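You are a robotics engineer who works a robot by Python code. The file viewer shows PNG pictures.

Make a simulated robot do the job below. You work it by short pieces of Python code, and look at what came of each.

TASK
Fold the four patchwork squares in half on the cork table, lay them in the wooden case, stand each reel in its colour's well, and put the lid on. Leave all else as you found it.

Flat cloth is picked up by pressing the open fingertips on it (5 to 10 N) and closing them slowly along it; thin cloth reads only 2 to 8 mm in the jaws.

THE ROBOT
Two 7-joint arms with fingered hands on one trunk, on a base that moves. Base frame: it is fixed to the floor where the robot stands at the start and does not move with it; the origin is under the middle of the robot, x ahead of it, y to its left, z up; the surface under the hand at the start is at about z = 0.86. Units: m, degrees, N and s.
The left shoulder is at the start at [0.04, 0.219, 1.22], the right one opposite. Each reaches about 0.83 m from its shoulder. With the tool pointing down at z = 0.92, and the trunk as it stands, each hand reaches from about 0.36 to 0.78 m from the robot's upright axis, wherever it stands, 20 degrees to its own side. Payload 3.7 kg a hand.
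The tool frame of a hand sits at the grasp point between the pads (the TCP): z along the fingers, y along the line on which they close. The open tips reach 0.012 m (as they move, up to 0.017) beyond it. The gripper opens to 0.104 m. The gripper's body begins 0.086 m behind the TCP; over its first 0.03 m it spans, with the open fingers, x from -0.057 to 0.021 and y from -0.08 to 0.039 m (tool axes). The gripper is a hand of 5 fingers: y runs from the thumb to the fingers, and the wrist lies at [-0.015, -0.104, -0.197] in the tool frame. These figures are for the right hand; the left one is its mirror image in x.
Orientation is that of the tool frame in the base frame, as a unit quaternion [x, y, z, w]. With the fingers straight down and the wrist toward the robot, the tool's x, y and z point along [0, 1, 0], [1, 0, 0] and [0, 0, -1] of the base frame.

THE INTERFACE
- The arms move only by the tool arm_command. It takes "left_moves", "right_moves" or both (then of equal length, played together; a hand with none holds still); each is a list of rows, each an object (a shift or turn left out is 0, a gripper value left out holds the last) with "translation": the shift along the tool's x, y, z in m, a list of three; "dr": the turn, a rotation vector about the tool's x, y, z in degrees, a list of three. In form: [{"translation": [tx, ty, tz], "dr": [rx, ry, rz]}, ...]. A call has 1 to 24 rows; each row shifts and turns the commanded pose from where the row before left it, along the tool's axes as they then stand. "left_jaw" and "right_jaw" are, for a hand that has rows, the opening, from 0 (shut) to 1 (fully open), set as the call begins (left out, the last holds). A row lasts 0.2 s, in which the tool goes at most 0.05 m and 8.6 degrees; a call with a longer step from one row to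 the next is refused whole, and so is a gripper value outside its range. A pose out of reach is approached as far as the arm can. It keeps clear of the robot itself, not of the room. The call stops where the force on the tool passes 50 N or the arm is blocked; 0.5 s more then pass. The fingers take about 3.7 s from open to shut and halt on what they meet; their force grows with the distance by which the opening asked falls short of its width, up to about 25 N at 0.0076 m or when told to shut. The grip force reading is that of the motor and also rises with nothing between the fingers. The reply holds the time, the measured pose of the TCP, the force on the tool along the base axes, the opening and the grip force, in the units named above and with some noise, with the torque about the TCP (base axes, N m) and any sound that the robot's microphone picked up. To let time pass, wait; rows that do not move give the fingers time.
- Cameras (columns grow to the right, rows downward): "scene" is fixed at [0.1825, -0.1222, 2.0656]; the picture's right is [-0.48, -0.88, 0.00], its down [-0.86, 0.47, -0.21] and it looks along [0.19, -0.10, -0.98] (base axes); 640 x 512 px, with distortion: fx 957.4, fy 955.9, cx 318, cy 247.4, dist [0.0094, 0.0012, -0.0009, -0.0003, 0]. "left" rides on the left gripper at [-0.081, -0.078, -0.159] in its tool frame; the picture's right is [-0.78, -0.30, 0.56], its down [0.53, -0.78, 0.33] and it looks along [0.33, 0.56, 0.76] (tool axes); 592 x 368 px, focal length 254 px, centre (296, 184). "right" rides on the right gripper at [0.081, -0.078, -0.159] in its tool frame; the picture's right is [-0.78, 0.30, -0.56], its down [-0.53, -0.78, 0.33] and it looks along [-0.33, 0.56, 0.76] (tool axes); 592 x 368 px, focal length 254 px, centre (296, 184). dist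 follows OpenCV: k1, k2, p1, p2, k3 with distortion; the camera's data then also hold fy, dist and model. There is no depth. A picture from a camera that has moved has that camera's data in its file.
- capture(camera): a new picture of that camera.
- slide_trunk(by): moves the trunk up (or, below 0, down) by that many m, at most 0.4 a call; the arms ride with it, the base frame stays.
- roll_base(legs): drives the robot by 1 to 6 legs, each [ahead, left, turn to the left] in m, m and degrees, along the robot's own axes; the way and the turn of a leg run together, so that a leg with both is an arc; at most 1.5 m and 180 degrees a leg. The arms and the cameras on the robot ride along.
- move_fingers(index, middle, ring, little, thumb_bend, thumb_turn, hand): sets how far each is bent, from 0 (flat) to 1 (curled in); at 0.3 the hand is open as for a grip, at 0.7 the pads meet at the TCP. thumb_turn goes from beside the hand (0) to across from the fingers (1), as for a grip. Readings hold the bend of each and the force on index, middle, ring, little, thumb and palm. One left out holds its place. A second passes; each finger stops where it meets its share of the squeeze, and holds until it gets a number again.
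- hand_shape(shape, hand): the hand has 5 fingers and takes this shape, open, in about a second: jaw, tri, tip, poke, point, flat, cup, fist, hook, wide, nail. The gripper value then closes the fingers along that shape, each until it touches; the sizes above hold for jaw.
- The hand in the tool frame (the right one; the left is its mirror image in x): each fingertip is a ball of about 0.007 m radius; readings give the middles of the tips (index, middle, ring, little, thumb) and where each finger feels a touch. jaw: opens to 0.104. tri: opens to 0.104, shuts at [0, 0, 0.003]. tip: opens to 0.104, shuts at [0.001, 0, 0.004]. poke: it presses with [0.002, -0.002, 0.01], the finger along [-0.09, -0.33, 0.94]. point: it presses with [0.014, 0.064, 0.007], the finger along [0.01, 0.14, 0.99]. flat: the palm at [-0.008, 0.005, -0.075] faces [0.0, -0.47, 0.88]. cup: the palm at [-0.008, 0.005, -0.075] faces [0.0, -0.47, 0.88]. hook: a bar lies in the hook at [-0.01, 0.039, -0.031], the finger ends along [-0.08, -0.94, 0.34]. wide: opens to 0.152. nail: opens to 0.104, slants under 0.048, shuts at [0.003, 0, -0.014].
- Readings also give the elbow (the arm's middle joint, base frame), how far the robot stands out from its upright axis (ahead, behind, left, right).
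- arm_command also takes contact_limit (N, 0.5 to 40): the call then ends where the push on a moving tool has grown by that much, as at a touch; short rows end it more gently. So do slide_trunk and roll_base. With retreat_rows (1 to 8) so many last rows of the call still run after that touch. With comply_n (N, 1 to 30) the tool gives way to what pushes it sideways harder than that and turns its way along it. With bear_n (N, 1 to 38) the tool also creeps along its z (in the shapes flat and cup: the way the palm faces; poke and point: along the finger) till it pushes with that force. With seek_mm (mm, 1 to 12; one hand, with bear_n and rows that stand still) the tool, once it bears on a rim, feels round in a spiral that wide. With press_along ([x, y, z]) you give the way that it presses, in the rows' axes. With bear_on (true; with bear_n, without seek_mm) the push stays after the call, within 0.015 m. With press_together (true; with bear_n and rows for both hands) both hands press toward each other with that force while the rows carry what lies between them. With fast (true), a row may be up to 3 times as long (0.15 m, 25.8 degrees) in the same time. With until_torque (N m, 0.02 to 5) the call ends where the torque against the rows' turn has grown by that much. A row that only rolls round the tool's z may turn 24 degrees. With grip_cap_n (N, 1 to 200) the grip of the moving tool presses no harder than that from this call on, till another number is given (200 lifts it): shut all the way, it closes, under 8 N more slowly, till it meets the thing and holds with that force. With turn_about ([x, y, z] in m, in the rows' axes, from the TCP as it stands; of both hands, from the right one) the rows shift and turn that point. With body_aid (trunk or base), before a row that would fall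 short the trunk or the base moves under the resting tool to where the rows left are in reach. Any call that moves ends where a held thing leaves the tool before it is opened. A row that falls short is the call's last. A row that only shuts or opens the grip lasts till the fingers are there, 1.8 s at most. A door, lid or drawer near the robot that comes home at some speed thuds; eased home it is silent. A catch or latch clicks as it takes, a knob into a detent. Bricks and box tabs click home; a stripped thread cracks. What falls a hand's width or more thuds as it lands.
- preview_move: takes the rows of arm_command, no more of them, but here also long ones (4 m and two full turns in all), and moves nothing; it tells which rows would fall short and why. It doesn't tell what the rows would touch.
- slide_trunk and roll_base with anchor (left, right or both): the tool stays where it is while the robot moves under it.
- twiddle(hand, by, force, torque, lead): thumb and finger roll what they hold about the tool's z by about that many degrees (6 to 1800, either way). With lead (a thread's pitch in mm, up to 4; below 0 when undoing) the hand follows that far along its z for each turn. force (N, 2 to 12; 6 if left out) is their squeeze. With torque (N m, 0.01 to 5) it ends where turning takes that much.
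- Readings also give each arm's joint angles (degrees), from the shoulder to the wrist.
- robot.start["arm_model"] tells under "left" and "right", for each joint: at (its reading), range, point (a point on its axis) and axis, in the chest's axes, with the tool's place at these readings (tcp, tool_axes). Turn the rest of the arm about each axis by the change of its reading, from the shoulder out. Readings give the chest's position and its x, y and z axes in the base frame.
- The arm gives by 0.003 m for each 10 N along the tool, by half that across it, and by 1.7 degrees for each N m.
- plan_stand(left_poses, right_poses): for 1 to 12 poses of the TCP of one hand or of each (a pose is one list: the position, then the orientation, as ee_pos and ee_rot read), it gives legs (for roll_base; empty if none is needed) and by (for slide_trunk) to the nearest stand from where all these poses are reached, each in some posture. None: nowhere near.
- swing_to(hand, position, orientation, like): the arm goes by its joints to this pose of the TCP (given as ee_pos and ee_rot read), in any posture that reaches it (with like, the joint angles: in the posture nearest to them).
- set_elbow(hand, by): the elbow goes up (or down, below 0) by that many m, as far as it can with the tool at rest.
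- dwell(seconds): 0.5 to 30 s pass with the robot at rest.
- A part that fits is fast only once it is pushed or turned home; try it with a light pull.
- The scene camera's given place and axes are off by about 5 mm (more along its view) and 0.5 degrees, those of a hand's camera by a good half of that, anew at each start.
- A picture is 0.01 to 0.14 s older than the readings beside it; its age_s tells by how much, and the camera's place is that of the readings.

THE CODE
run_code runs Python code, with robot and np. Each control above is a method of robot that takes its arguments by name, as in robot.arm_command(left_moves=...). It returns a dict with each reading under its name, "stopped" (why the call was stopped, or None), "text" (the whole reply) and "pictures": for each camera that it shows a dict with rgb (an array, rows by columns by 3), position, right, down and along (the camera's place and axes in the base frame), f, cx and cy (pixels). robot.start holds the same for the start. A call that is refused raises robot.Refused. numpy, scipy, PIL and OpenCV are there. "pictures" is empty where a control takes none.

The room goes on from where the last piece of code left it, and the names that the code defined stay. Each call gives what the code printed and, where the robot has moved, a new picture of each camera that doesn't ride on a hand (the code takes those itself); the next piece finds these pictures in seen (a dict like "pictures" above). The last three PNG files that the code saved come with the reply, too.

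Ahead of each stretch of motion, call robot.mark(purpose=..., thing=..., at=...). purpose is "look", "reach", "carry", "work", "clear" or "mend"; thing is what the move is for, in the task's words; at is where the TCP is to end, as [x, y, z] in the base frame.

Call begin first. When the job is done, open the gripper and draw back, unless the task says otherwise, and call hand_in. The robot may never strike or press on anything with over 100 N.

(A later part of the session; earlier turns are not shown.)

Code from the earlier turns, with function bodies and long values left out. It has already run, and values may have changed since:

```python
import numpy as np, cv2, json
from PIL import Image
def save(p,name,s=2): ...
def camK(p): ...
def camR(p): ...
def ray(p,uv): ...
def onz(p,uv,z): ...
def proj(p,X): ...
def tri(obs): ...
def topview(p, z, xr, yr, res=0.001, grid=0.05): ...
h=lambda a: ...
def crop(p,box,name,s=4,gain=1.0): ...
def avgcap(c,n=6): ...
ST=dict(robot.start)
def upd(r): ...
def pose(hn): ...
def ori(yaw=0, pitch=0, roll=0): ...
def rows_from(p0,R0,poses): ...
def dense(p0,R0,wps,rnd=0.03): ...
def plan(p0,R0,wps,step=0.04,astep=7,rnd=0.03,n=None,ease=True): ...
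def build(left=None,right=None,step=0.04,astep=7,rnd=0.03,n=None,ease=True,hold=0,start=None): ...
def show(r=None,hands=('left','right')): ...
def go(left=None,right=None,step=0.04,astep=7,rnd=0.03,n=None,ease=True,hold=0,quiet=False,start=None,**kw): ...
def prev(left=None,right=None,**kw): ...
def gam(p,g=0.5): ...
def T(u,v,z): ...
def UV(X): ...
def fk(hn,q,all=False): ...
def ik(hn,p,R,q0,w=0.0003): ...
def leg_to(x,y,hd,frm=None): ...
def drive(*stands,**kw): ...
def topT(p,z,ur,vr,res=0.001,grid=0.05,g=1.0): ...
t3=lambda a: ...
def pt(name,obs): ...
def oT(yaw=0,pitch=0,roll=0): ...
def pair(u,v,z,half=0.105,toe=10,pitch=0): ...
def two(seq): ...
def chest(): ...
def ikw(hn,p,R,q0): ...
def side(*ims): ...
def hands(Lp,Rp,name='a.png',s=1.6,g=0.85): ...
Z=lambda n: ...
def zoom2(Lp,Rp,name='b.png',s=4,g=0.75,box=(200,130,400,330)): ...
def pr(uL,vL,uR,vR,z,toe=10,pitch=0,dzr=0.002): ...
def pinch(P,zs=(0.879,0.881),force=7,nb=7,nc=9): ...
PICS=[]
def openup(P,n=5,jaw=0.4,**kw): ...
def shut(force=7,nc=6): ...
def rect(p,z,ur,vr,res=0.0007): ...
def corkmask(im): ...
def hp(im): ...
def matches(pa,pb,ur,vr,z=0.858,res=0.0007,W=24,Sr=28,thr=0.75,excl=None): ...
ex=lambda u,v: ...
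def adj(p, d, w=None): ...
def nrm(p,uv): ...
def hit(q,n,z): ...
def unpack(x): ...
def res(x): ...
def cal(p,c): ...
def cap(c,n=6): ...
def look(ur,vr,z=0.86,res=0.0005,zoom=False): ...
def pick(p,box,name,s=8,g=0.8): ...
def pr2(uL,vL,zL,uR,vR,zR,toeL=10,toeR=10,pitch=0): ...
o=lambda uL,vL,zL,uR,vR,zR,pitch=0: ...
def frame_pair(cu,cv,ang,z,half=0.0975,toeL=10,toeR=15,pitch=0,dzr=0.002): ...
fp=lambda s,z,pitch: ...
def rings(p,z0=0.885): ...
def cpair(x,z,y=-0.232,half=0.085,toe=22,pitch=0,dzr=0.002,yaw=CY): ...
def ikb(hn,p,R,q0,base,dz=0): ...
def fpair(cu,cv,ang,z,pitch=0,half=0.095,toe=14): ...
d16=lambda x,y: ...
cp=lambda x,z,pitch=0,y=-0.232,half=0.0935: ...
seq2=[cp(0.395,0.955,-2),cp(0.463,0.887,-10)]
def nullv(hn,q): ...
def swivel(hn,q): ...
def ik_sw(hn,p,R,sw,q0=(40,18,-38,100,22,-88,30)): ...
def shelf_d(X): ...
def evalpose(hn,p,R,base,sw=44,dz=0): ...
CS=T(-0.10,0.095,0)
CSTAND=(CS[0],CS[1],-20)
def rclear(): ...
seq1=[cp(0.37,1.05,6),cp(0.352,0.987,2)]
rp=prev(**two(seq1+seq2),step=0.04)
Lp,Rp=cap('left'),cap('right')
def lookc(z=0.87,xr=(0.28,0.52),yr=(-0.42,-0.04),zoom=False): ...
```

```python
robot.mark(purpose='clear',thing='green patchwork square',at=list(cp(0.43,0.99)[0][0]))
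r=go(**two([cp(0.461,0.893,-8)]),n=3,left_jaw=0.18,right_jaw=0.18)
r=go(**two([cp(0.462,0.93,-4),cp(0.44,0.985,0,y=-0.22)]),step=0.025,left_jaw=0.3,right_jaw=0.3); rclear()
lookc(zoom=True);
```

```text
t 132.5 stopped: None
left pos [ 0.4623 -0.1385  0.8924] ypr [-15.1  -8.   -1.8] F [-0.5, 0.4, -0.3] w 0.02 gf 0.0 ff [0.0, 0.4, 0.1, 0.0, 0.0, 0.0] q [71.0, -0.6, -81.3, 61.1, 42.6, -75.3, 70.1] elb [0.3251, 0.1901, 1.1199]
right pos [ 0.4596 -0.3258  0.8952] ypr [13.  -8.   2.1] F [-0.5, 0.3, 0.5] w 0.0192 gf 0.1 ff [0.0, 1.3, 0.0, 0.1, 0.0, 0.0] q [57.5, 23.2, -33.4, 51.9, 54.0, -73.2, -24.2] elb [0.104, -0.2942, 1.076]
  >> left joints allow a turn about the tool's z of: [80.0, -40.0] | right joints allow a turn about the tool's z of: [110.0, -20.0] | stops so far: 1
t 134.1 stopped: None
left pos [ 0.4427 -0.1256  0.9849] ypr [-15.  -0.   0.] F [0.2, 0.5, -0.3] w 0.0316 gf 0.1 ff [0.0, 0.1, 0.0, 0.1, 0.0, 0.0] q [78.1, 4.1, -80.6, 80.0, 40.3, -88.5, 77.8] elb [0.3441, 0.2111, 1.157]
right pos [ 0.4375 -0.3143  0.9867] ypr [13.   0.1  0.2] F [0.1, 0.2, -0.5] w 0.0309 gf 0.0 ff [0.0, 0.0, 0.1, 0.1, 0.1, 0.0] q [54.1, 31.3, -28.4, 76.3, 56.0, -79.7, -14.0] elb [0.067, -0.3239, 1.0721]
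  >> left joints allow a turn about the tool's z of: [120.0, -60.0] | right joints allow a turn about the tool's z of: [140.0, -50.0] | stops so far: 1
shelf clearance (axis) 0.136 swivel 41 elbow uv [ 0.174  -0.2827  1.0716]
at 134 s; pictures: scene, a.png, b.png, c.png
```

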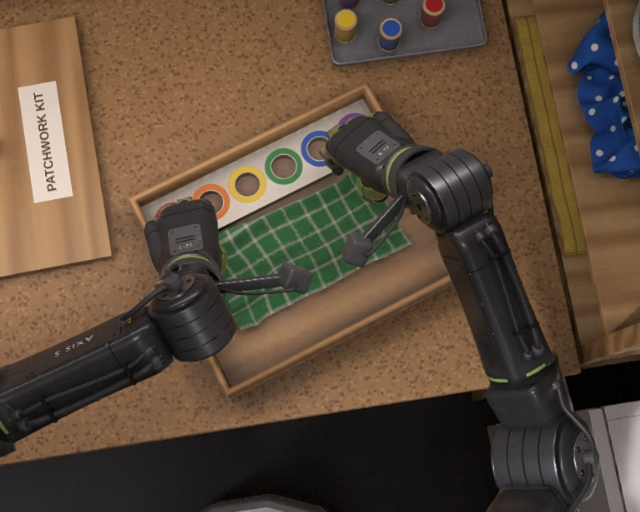

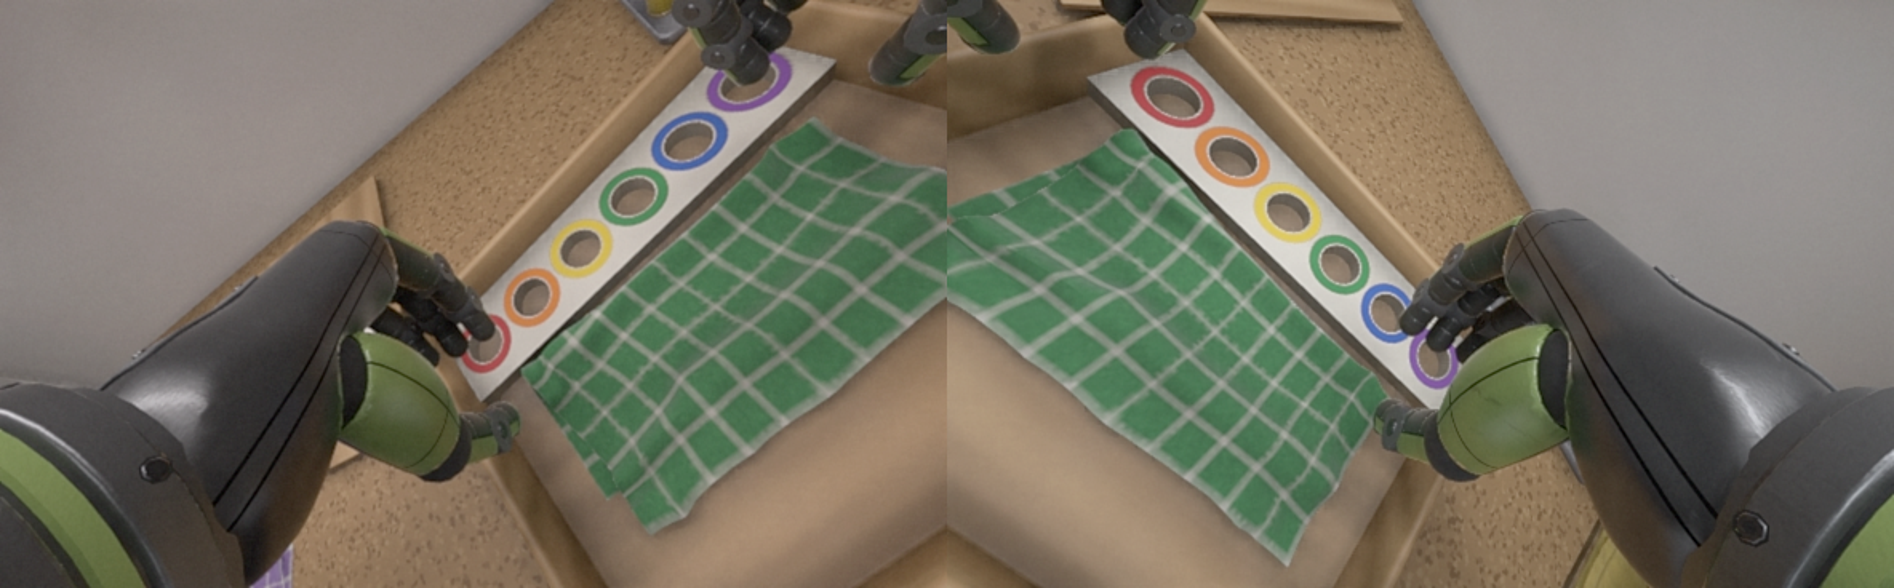

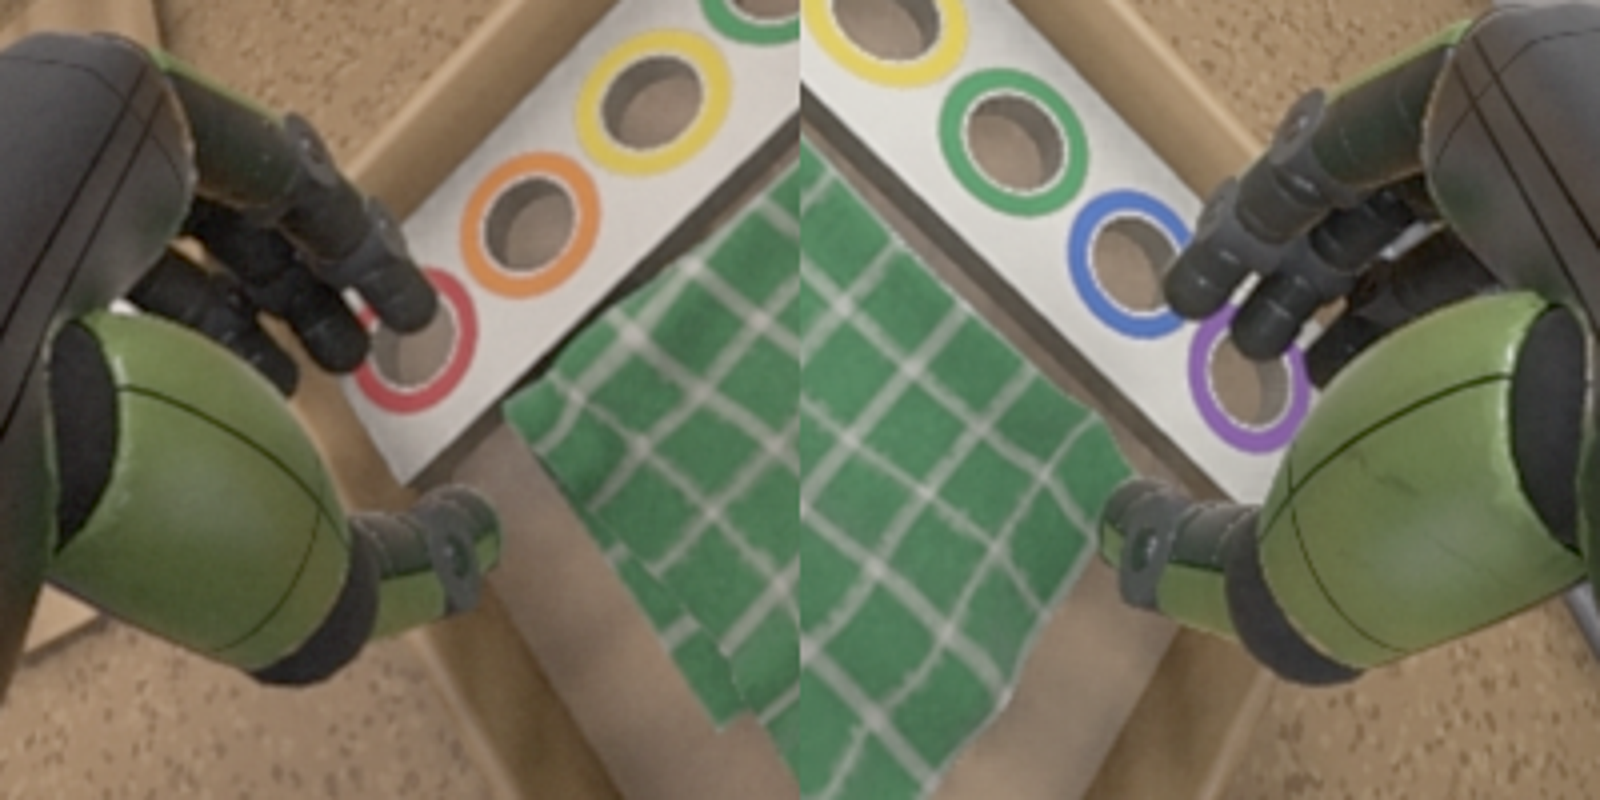

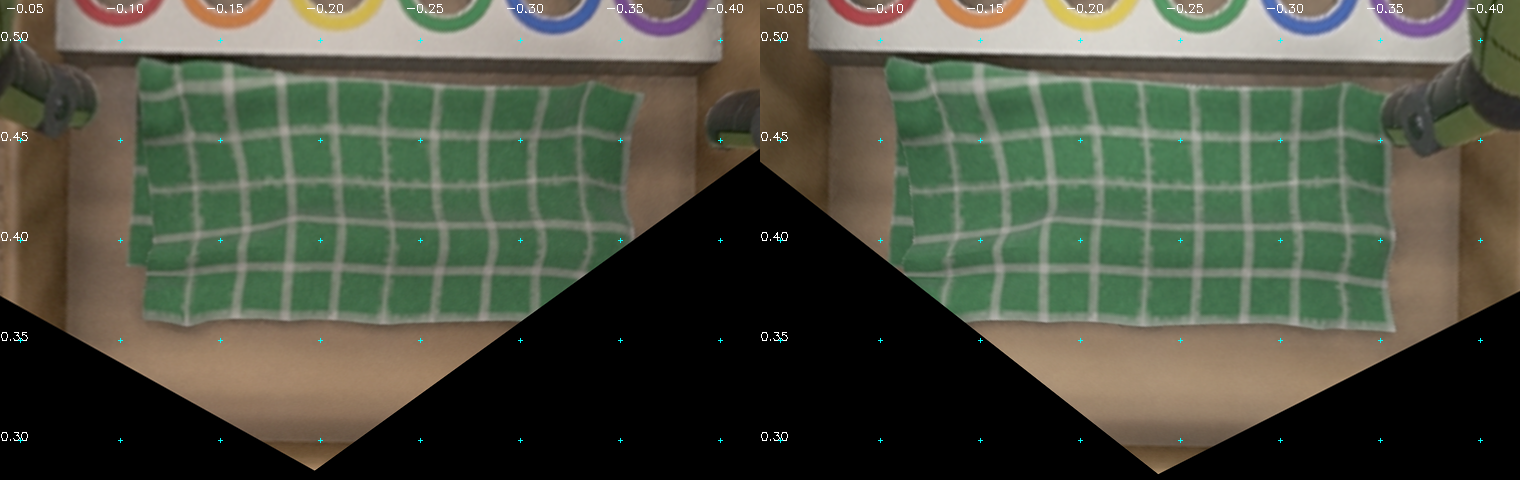

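```python
b=T(-0.10,0.53,0)
robot.mark(purpose='reach',thing='purple patchwork square',at=list(T(0.365,0.575,0.87)))
r=drive((b[0],b[1],-20))
r=go(**two([fpair(0.365,0.48,0,0.93)]),step=0.04)
Lp,Rp=look((0.28,0.54),(0.29,0.67),z=0.866)
```

```text
legs [[-0.005  0.438  0.2  ]] base [0.0804, 0.5402, -20.2] uv [-0.1055  0.5359  0.    ]
t 137.0 stopped: None
left pos [0.5882 0.2897 0.9848] ypr [-15.    0.1   0.1] F [-0.1, 0.2, -0.4] w 0.0316 gf 0.0 ff [0.0, 0.0, 0.0, 0.1, 0.0, 0.1] q [78.1, 4.0, -80.6, 80.0, 40.3, -88.5, 77.9] elb [0.491, 0.628, 1.1573]
right pos [0.5838 0.102  0.9861] ypr [13.1  0.1  0.4] F [0.0, 0.0, -0.5] w 0.0309 gf 0.0 ff [0.1, 0.1, 0.0, 0.1, 0.1, 0.0] q [54.1, 31.3, -28.4, 76.3, 56.0, -79.7, -14.1] elb [0.214, 0.0931, 1.0718]
  >> stops so far: 1
t 139.3 stopped: None
left pos [0.5373 0.4211 0.9292] ypr [-33.4   0.1  -0.1] F [0.3, 0.0, -0.8] w 0.0316 gf 0.1 ff [0.1, 0.0, 0.0, 0.0, 0.1, 0.1] q [69.8, 31.7, -85.0, 114.5, 36.9, -78.7, 71.5] elb [0.4971, 0.7831, 1.1239]
right pos [0.4736 0.2417 0.9323] ypr [-5.4  0.1 -0.1] F [0.1, 0.2, -0.5] w 0.0309 gf 0.1 ff [0.0, 0.0, 0.0, 0.0, 0.0, 0.0] q [30.4, 32.3, -33.3, 120.0, 29.3, -89.6, 30.7] elb [0.1372, 0.118, 0.992]
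  >> left joints allow a turn about the tool's z of: [220.0, -110.0] | right joints allow a turn about the tool's z of: [40.0, -210.0] | stops so far: 1
at 139 s; pictures: scene, a.png, c.png
```

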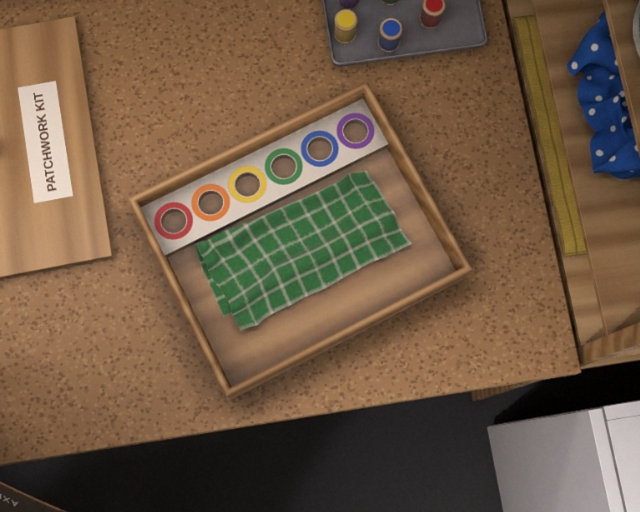

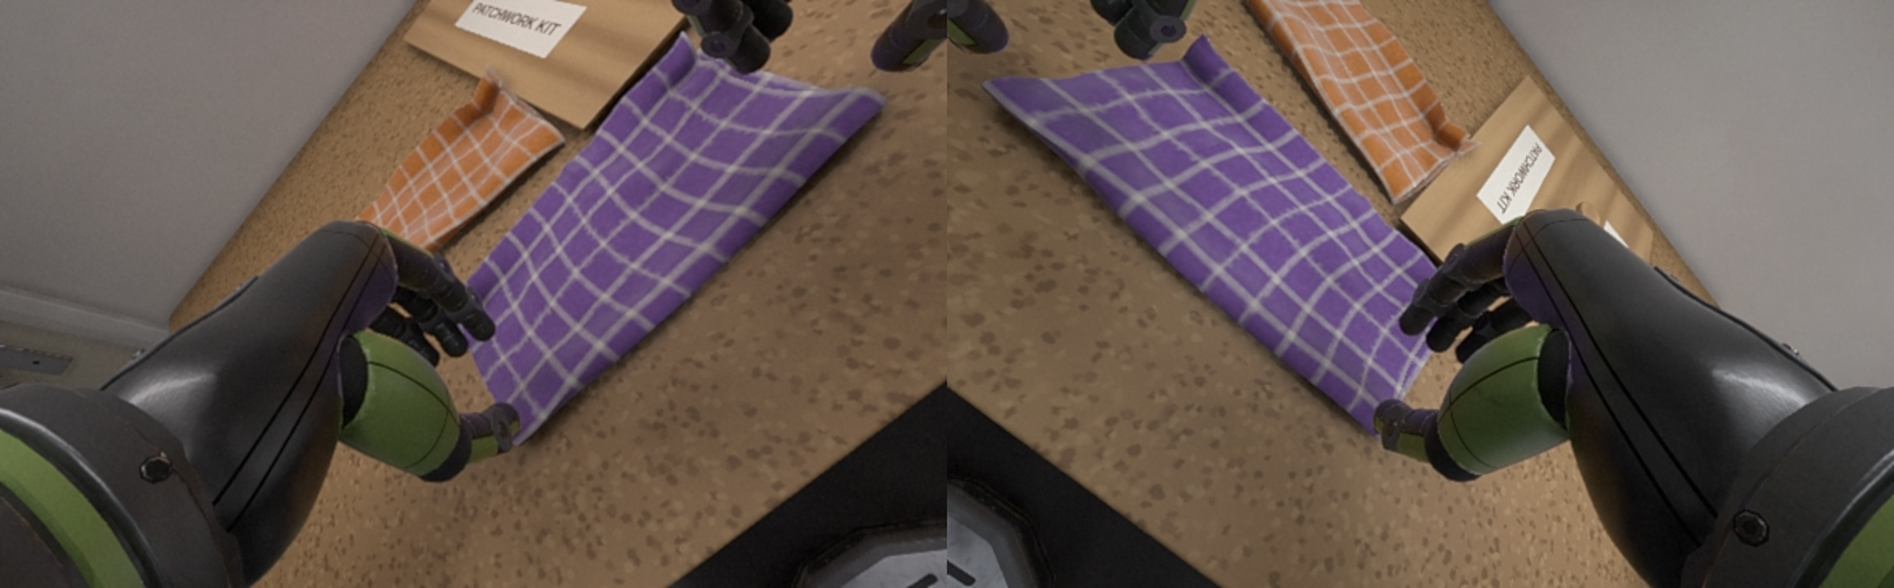

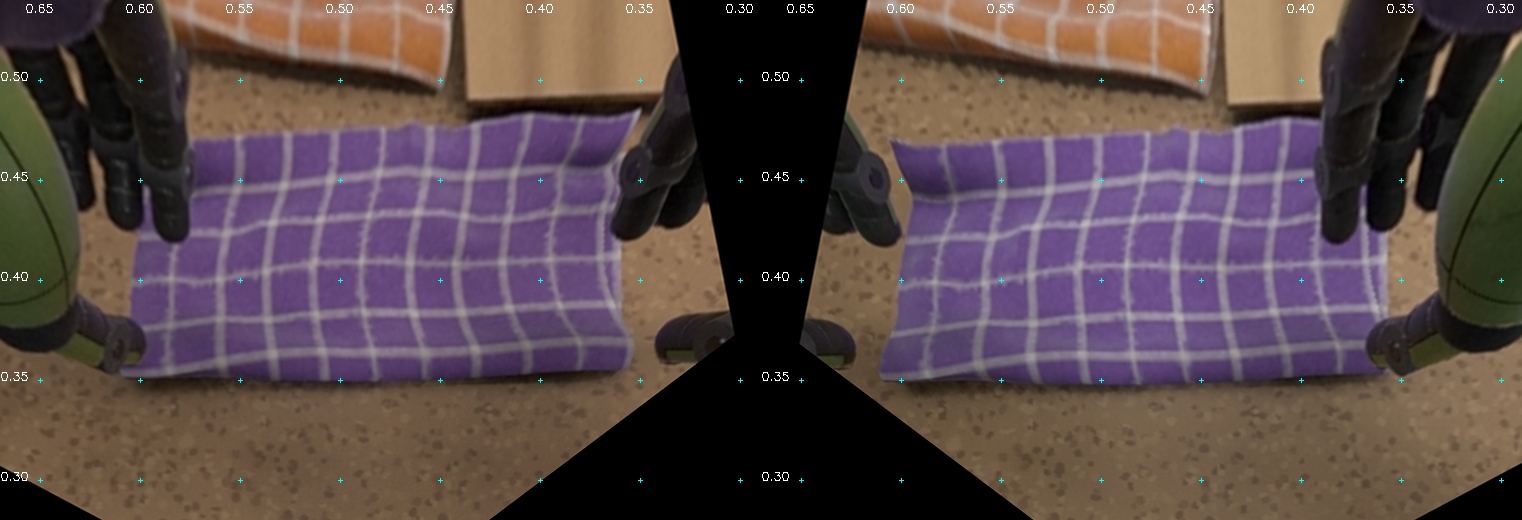

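```python
def grab_crease(cu,cv,ang,name,half=0.095,toe=14):
    P=fpair(cu,cv,ang,0.877,half=half,toe=toe)
    robot.mark(purpose='reach',thing=name,at=list(P[0][0]))
    r=go(**two([fpair(cu,cv,ang,0.90,half=half,toe=toe),P]),step=0.018,left_jaw=0.3,right_jaw=0.3,quiet=True)
    r=upd(robot.arm_command(left_moves=Z(6),right_moves=Z(6),bear_n=7)); show(r)
    La_,Ra_=cap('left'),cap('right'); zoom2(La_,Ra_,'pre.png')
    ok=shut()
    Lp,Rp=cap('left'),cap('right'); zoom2(Lp,Rp,'b.png')
    a=np.array(Image.open('pre.png')); b=np.array(Image.open('b.png')); Image.fromarray(np.concatenate([a[200:700],b[200:700]],0)).save('b.png')
    return ok
if grab_crease(0.364,0.482,0.7,'purple patchwork square'):
    robot.mark(purpose='carry',thing='purple patchwork square',at=list(cp(0.355,0.893)[0][0]))
    seq=[fpair(0.372,0.482,0.7,0.92,half=0.094),fpair(0.39,0.475,3,0.99,half=0.094),fpair(0.43,0.43,10,1.055,pitch=3,half=0.0935)]
    r=go(**two(seq),step=0.025)
Lp,Rp=cap('left'),cap('right'); hands(Lp,Rp,g=0.7)
```

```text
t 142.3 stopped: None
left pos [0.5351 0.4212 0.8695] ypr [-33.4   0.1  -0.2] F [-0.2, 0.5, 7.3] w 0.0328 gf 0.0 ff [0.1, 0.0, 0.1, 0.0, 3.0, 0.0] q [63.0, 30.9, -87.9, 109.8, 29.1, -72.9, 72.3] elb [0.4848, 0.7829, 1.0921]
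right pos [0.4736 0.2416 0.8712] ypr [-5.4  0.2  0. ] F [-0.8, 0.0, 7.4] w 0.0317 gf 0.1 ff [0.0, 0.1, 0.0, 0.0, 6.5, 0.0] q [23.9, 32.3, -35.5, 114.8, 24.2, -79.2, 29.6] elb [0.1109, 0.1281, 0.9759]
  >> left joints allow a turn about the tool's z of: [210.0, -120.0] | right joints allow a turn about the tool's z of: [80.0, -210.0] | stops so far: 1
t 145.4 stopped: None
left pos [0.5339 0.4194 0.8699] ypr [-33.5   0.1  -0.2] F [-1.6, -1.5, 6.3] w 0.0 gf 24.7 ff [0.0, 0.0, 0.0, 0.0, 0.0, 0.0] q [63.0, 30.7, -87.8, 109.8, 29.1, -72.9, 72.2] elb [0.4849, 0.7821, 1.0921]
right pos [0.4736 0.2438 0.8713] ypr [-5.2  0.1  0.2] F [-1.0, 3.1, 7.3] w 0.0 gf 24.9 ff [0.0, 0.0, 0.0, 0.0, 0.0, 0.0] q [24.0, 32.2, -35.5, 114.8, 24.5, -79.1, 29.5] elb [0.1119, 0.1282, 0.9749]
  >> left joints allow a turn about the tool's z of: [210.0, -120.0] | right joints allow a turn about the tool's z of: [80.0, -210.0] | stops so far: 1
held True
t 148.3 stopped: None
left pos [0.5663 0.3543 1.0501] ypr [-23.1   2.4   0.9] F [-0.5, -1.4, -0.6] w 0.0 gf 25.2 ff [0.0, 0.0, 0.1, 0.0, 0.0, 0.0] q [82.5, 16.6, -76.7, 101.4, 45.9, -94.0, 74.2] elb [0.5108, 0.6947, 1.1839]
right pos [0.5336 0.1674 1.053 ] ypr [ 4.1  2.7 -0.6] F [0.6, 1.9, -0.3] w 0.0 gf 25.5 ff [0.0, 0.1, 0.0, 0.0, 0.0, 0.1] q [50.6, 33.1, -25.5, 103.5, 48.7, -92.4, 10.9] elb [0.198, 0.0899, 1.062]
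  >> left joints allow a turn about the tool's z of: [160.0, -120.0] | right joints allow a turn about the tool's z of: [170.0, -130.0] | stops so far: 1
at 148 s; pictures: scene, pre.png, b.png, a.png
```

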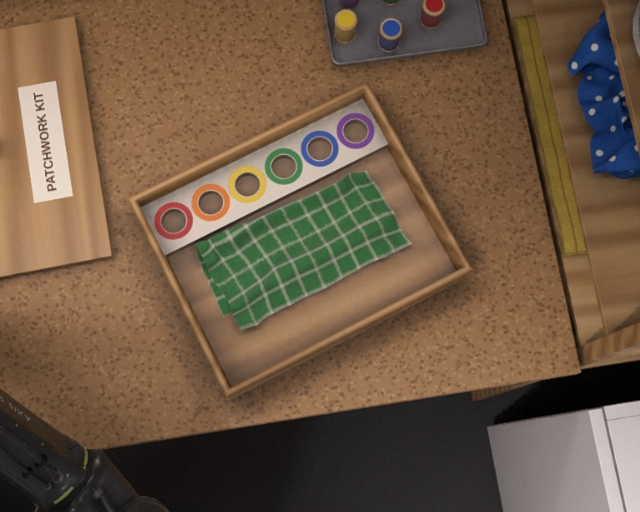

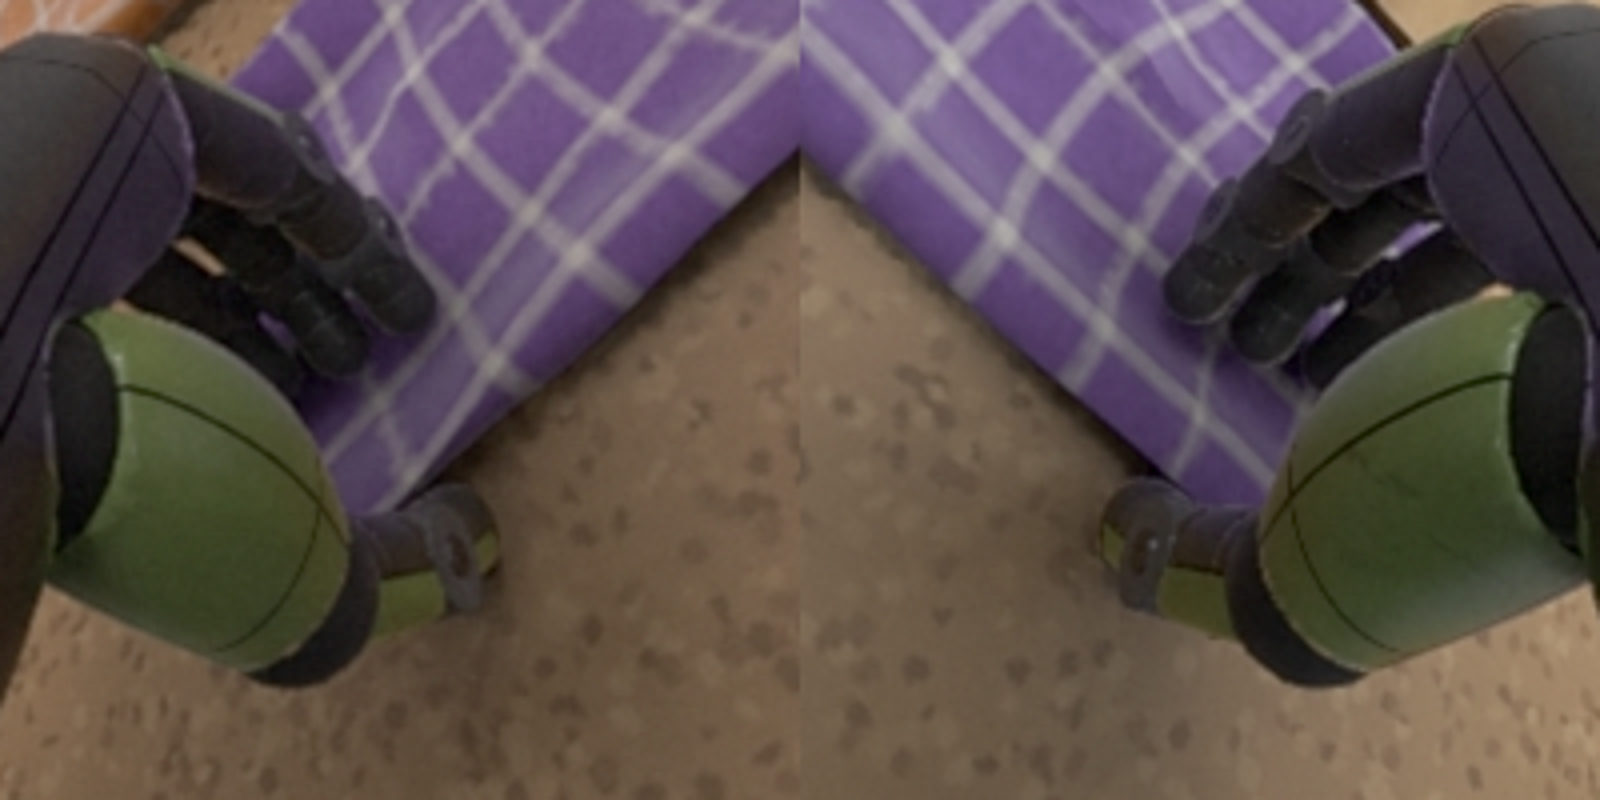

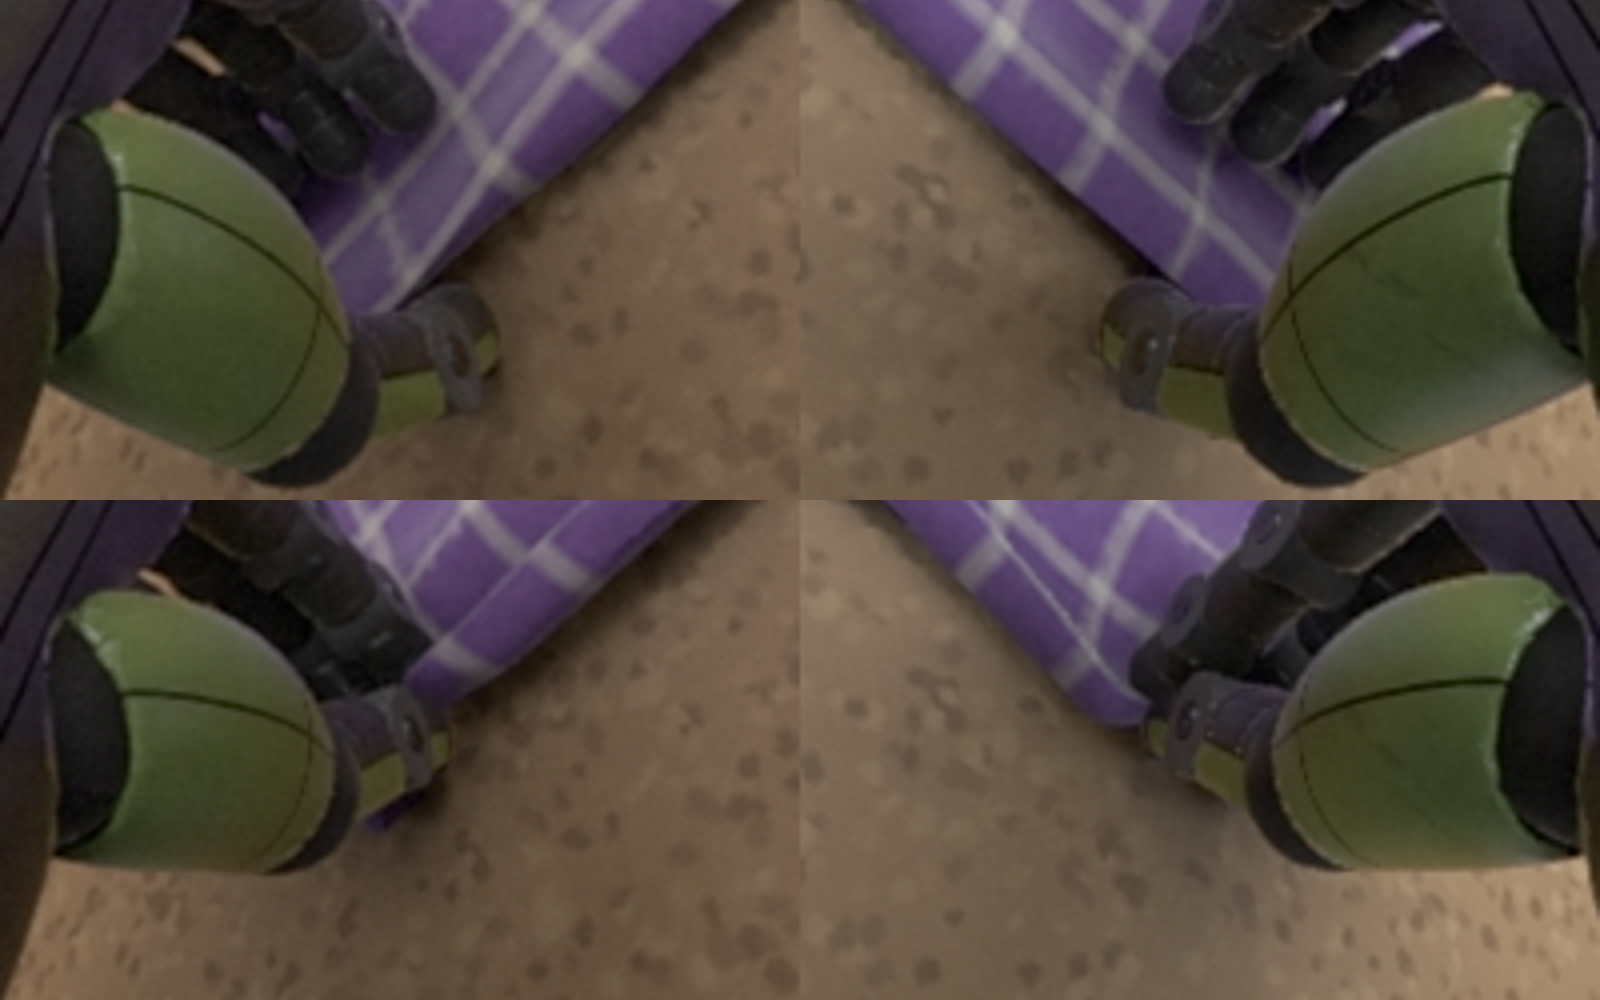

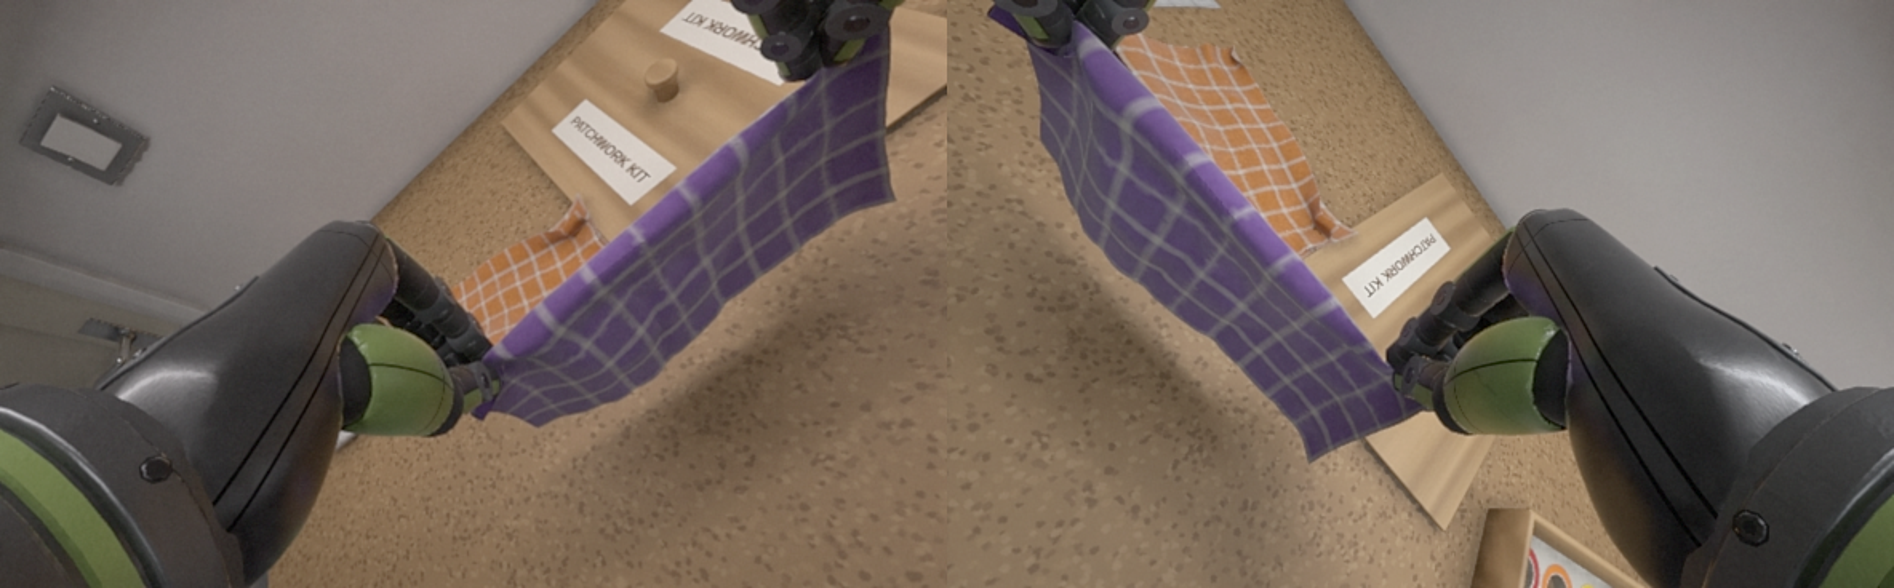

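```python
X,e=tri([(Lp,d16(893,201)),(Rp,d16(1310,462))]); print('right corner',UV(X),e,'tcp',UV(ST['right_ee_pos']))
assert X[2]>0.932
r=drive(CSTAND)
seq1=[cp(0.452,1.05,2,half=0.093),cp(0.457,0.99,0,half=0.093)]
seq2=[cp(0.418,0.958,0,half=0.093),cp(0.355,0.893,-2,half=0.093)]
rp=prev(**two(seq1+seq2),step=0.04)
assert 'every row' in rp['text']
r=go(**two(seq1),step=0.03); rclear()
Lp,Rp=cap('left'),cap('right'); hands(Lp,Rp,g=0.7)
```

```text
right corner [0.4281 0.31   0.9209] [0.000691558125814654, 0.0006915581258146457] tcp [0.4465 0.3367 1.053 ]
Traceback (most recent call last):
  File "code51", line 3, in <module>
    assert X[2]>0.932
           ^^^^^^^^^^
AssertionError
at 148 s; pictures: none, as the robot has not moved
```

```python
Image.fromarray(side(pick(Lp,(280,10,592,300),None,s=3,g=0.55),pick(Rp,(0,10,312,300),None,s=3,g=0.55))).save('a.png')
# view of the hanging plane
def planeview(p,o,ex,ez,xr,zr,res=0.0005):
    xs=np.arange(xr[0],xr[1],res); zs=np.arange(zr[1],zr[0],-res); XX,ZZ=np.meshgrid(xs,zs)
    uv=proj(p,o+XX.reshape(-1,1)*ex+ZZ.reshape(-1,1)*ez)
    im=np.ascontiguousarray(cv2.remap(gam(p,0.55)['rgb'],uv[:,0].reshape(XX.shape).astype(np.float32),uv[:,1].reshape(XX.shape).astype(np.float32),cv2.INTER_CUBIC))
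    for z in np.arange(np.ceil(zr[0]/0.025)*0.025,zr[1],0.025):
        r=int((zr[1]-z)/res); cv2.putText(im,f'{z:.3f}',(0,r),0,0.4,(255,255,0),1)
        for c in range(50,im.shape[1],50): cv2.drawMarker(im,(c,r),(0,255,255),cv2.MARKER_CROSS,5,1)
    return im
def hangview(Lp,Rp,off=-0.005,name='c.png'):
    a,b=pose('left')[0],pose('right')[0]; ex=(b-a)/np.linalg.norm(b-a); n=np.cross([0,0,1],ex)
    Image.fromarray(side(*[planeview(p,(a+b)/2+off*n,ex,np.array([0,0,1.]),(-0.16,0.16),(-0.17,0.03)) for p in (Lp,Rp)])).save(name)
hangview(Lp,Rp,-0.015)
```

```text
at 148 s; pictures: a.png, c.png
```

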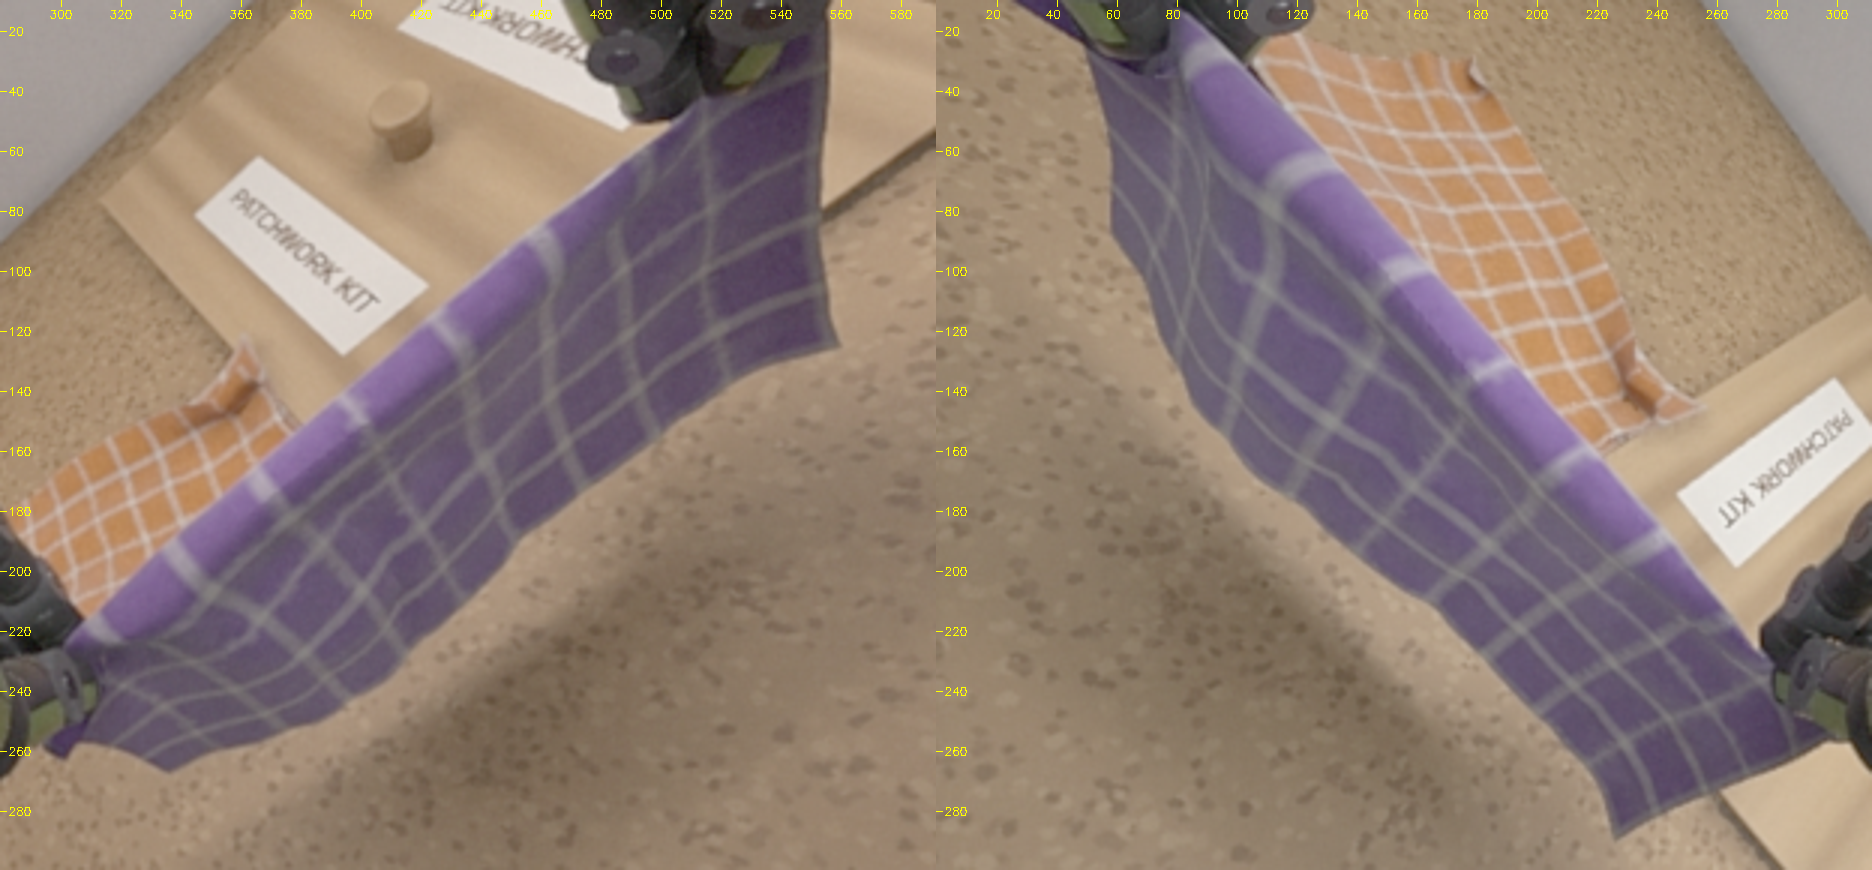

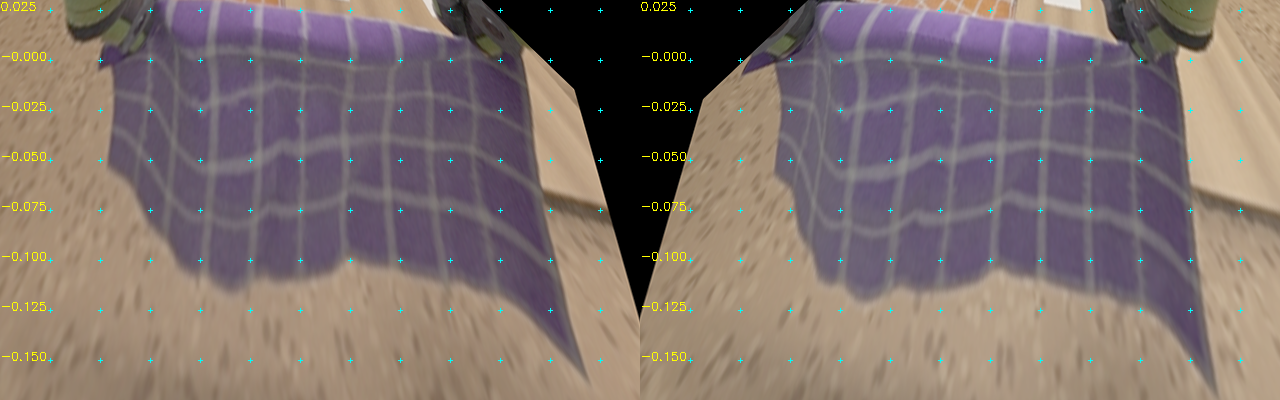

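```python
r=go(**two([fpair(0.45,0.415,13,1.075,pitch=3,half=0.093)]),step=0.02,quiet=True)
r=drive(CSTAND)
seq1=[cp(0.465,1.07,2,half=0.093),cp(0.475,1.015,0,half=0.093)]
seq2=[cp(0.43,0.975,0,half=0.093),cp(0.395,0.942,0,half=0.093),cp(0.355,0.893,-2,half=0.093)]
rp=prev(**two(seq1+seq2),step=0.04)
assert 'every row' in rp['text']
r=go(**two(seq1),step=0.03); rclear()
Lp,Rp=cap('left'),cap('right'); hands(Lp,Rp,g=0.7)
```

```text
legs [[ 0.009 -0.441  0.2  ]] base [-0.0544, 0.1227, -19.9] uv [-0.0924  0.0973  0.    ]
t 152.9 stopped: None
left pos [ 0.4338 -0.0821  1.0752] ypr [-20.3   3.1   1.1] F [-0.3, -0.6, -0.5] w 0.0 gf 25.0 ff [0.0, 0.0, 0.0, 0.0, 0.0, 0.0] q [85.3, 11.8, -75.4, 95.2, 46.4, -96.1, 74.2] elb [0.3669, 0.254, 1.199]
right pos [ 0.4142 -0.267   1.0763] ypr [ 8.1  2.6 -1.1] F [0.3, 0.3, -0.4] w 0.0 gf 25.1 ff [0.0, 0.0, 0.0, 0.0, 0.1, 0.0] q [56.5, 32.3, -25.4, 95.3, 52.3, -92.3, 3.5] elb [0.0769, -0.3279, 1.084]
  >> stops so far: 1
9 rows: every row is in reach
left fingertips at the last pose, as now bent (base frame): [[0.366, -0.142, 0.889], [0.365, -0.128, 0.889], [0.365, -0.111, 0.893], [0.372, -0.097, 0.905], [0.355, -0.135, 0.891]]
right fingertips at the last pose, as now bent (base frame): [[0.356, -0.317, 0.891], [0.359, -0.335, 0.891], [0.359, -0.351, 0.895], [0.365, -0.365, 0.907], [0.352, -0.326, 0.892]]
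t 155.2 stopped: None
left pos [ 0.4774 -0.1374  1.0158] ypr [-15.2   0.2   0. ] F [0.2, 0.1, -0.7] w 0.0 gf 25.2 ff [0.0, 0.1, 0.0, 0.0, 0.0, 0.1] q [81.1, 0.8, -77.5, 71.2, 41.9, -86.7, 71.3] elb [0.3471, 0.1971, 1.175]
right pos [ 0.4738 -0.3234  1.0172] ypr [12.9  0.1 -0.1] F [0.3, 0.3, -0.2] w 0.0 gf 25.2 ff [0.0, 0.0, 0.1, 0.0, 0.0, 0.1] q [61.5, 27.3, -27.8, 66.6, 54.3, -81.3, -18.0] elb [0.1071, -0.3129, 1.0989]
  >> left joints allow a turn about the tool's z of: [100.0, -50.0] | right joints allow a turn about the tool's z of: [120.0, -40.0] | stops so far: 1
shelf clearance (axis) 0.15 swivel 37 elbow uv [ 0.2083 -0.2579  1.0985]
at 155 s; pictures: scene, a.png
```

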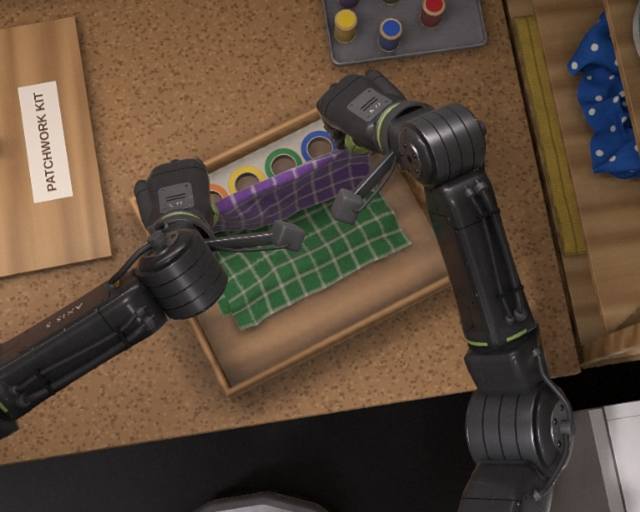

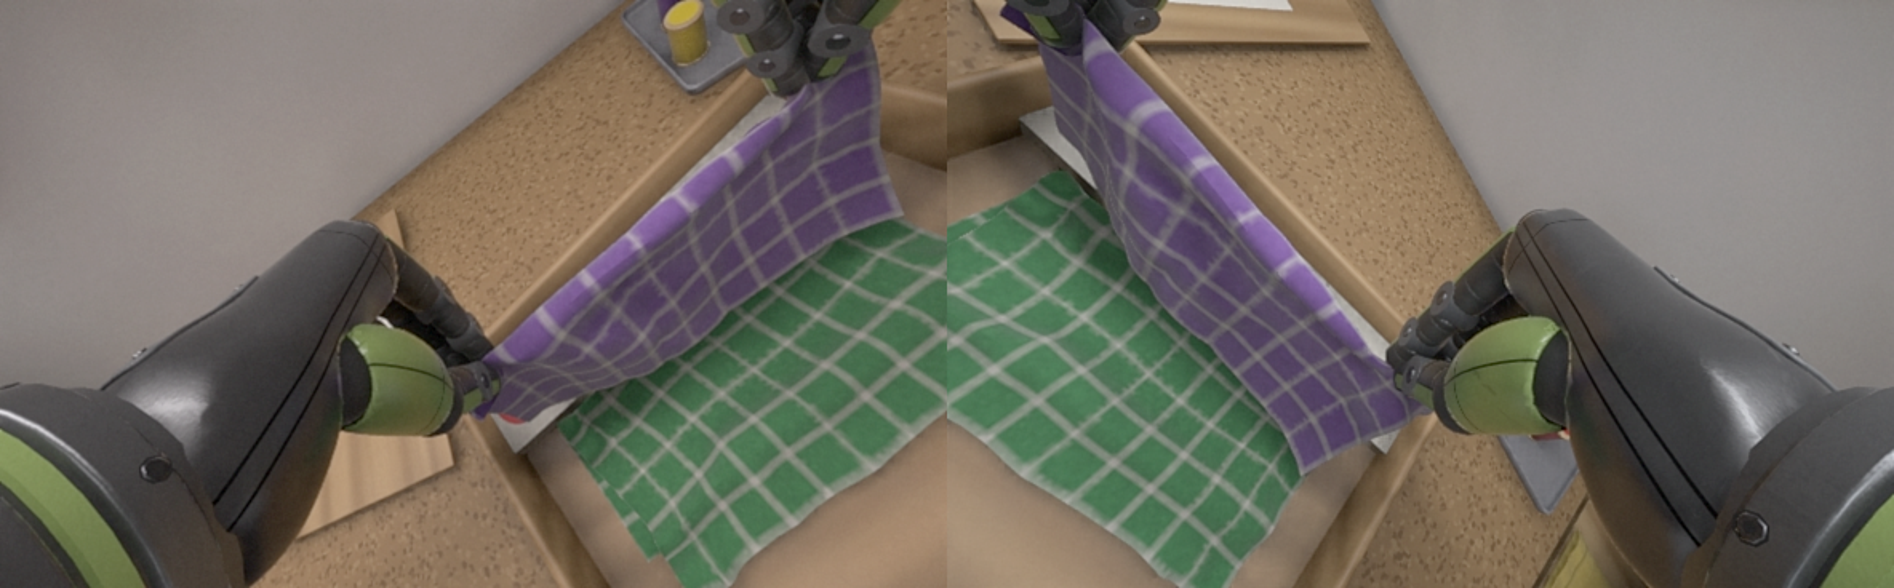

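```python
seq=[cp(0.485,1.0,8,half=0.093),cp(0.425,0.976,10,half=0.093)]
r=go(**two(seq),step=0.016,rnd=0.01)
Lp,Rp=cap('left'),cap('right'); hands(Lp,Rp,g=0.7)
```

```text
t 157.2 stopped: None
left pos [ 0.4263 -0.1392  0.9756] ypr [-15.    9.2   2.5] F [-0.3, 0.0, -0.4] w 0.0 gf 25.1 ff [0.0, 0.0, 0.0, 0.0, 0.1, 0.0] q [76.6, 0.1, -85.9, 83.9, 29.7, -91.9, 85.1] elb [0.34, 0.195, 1.1479]
right pos [ 0.4236 -0.3246  0.9782] ypr [13.2  9.6 -2.1] F [0.1, 0.3, -0.5] w 0.0 gf 25.0 ff [0.0, 0.0, 0.0, 0.0, 0.1, 0.1] q [42.0, 36.4, -20.4, 87.5, 56.9, -71.1, -16.1] elb [0.024, -0.331, 1.0402]
  >> left joints allow a turn about the tool's z of: [140.0, -60.0] | right joints allow a turn about the tool's z of: [140.0, -80.0] | stops so far: 1
at 158 s; pictures: scene, a.png
```

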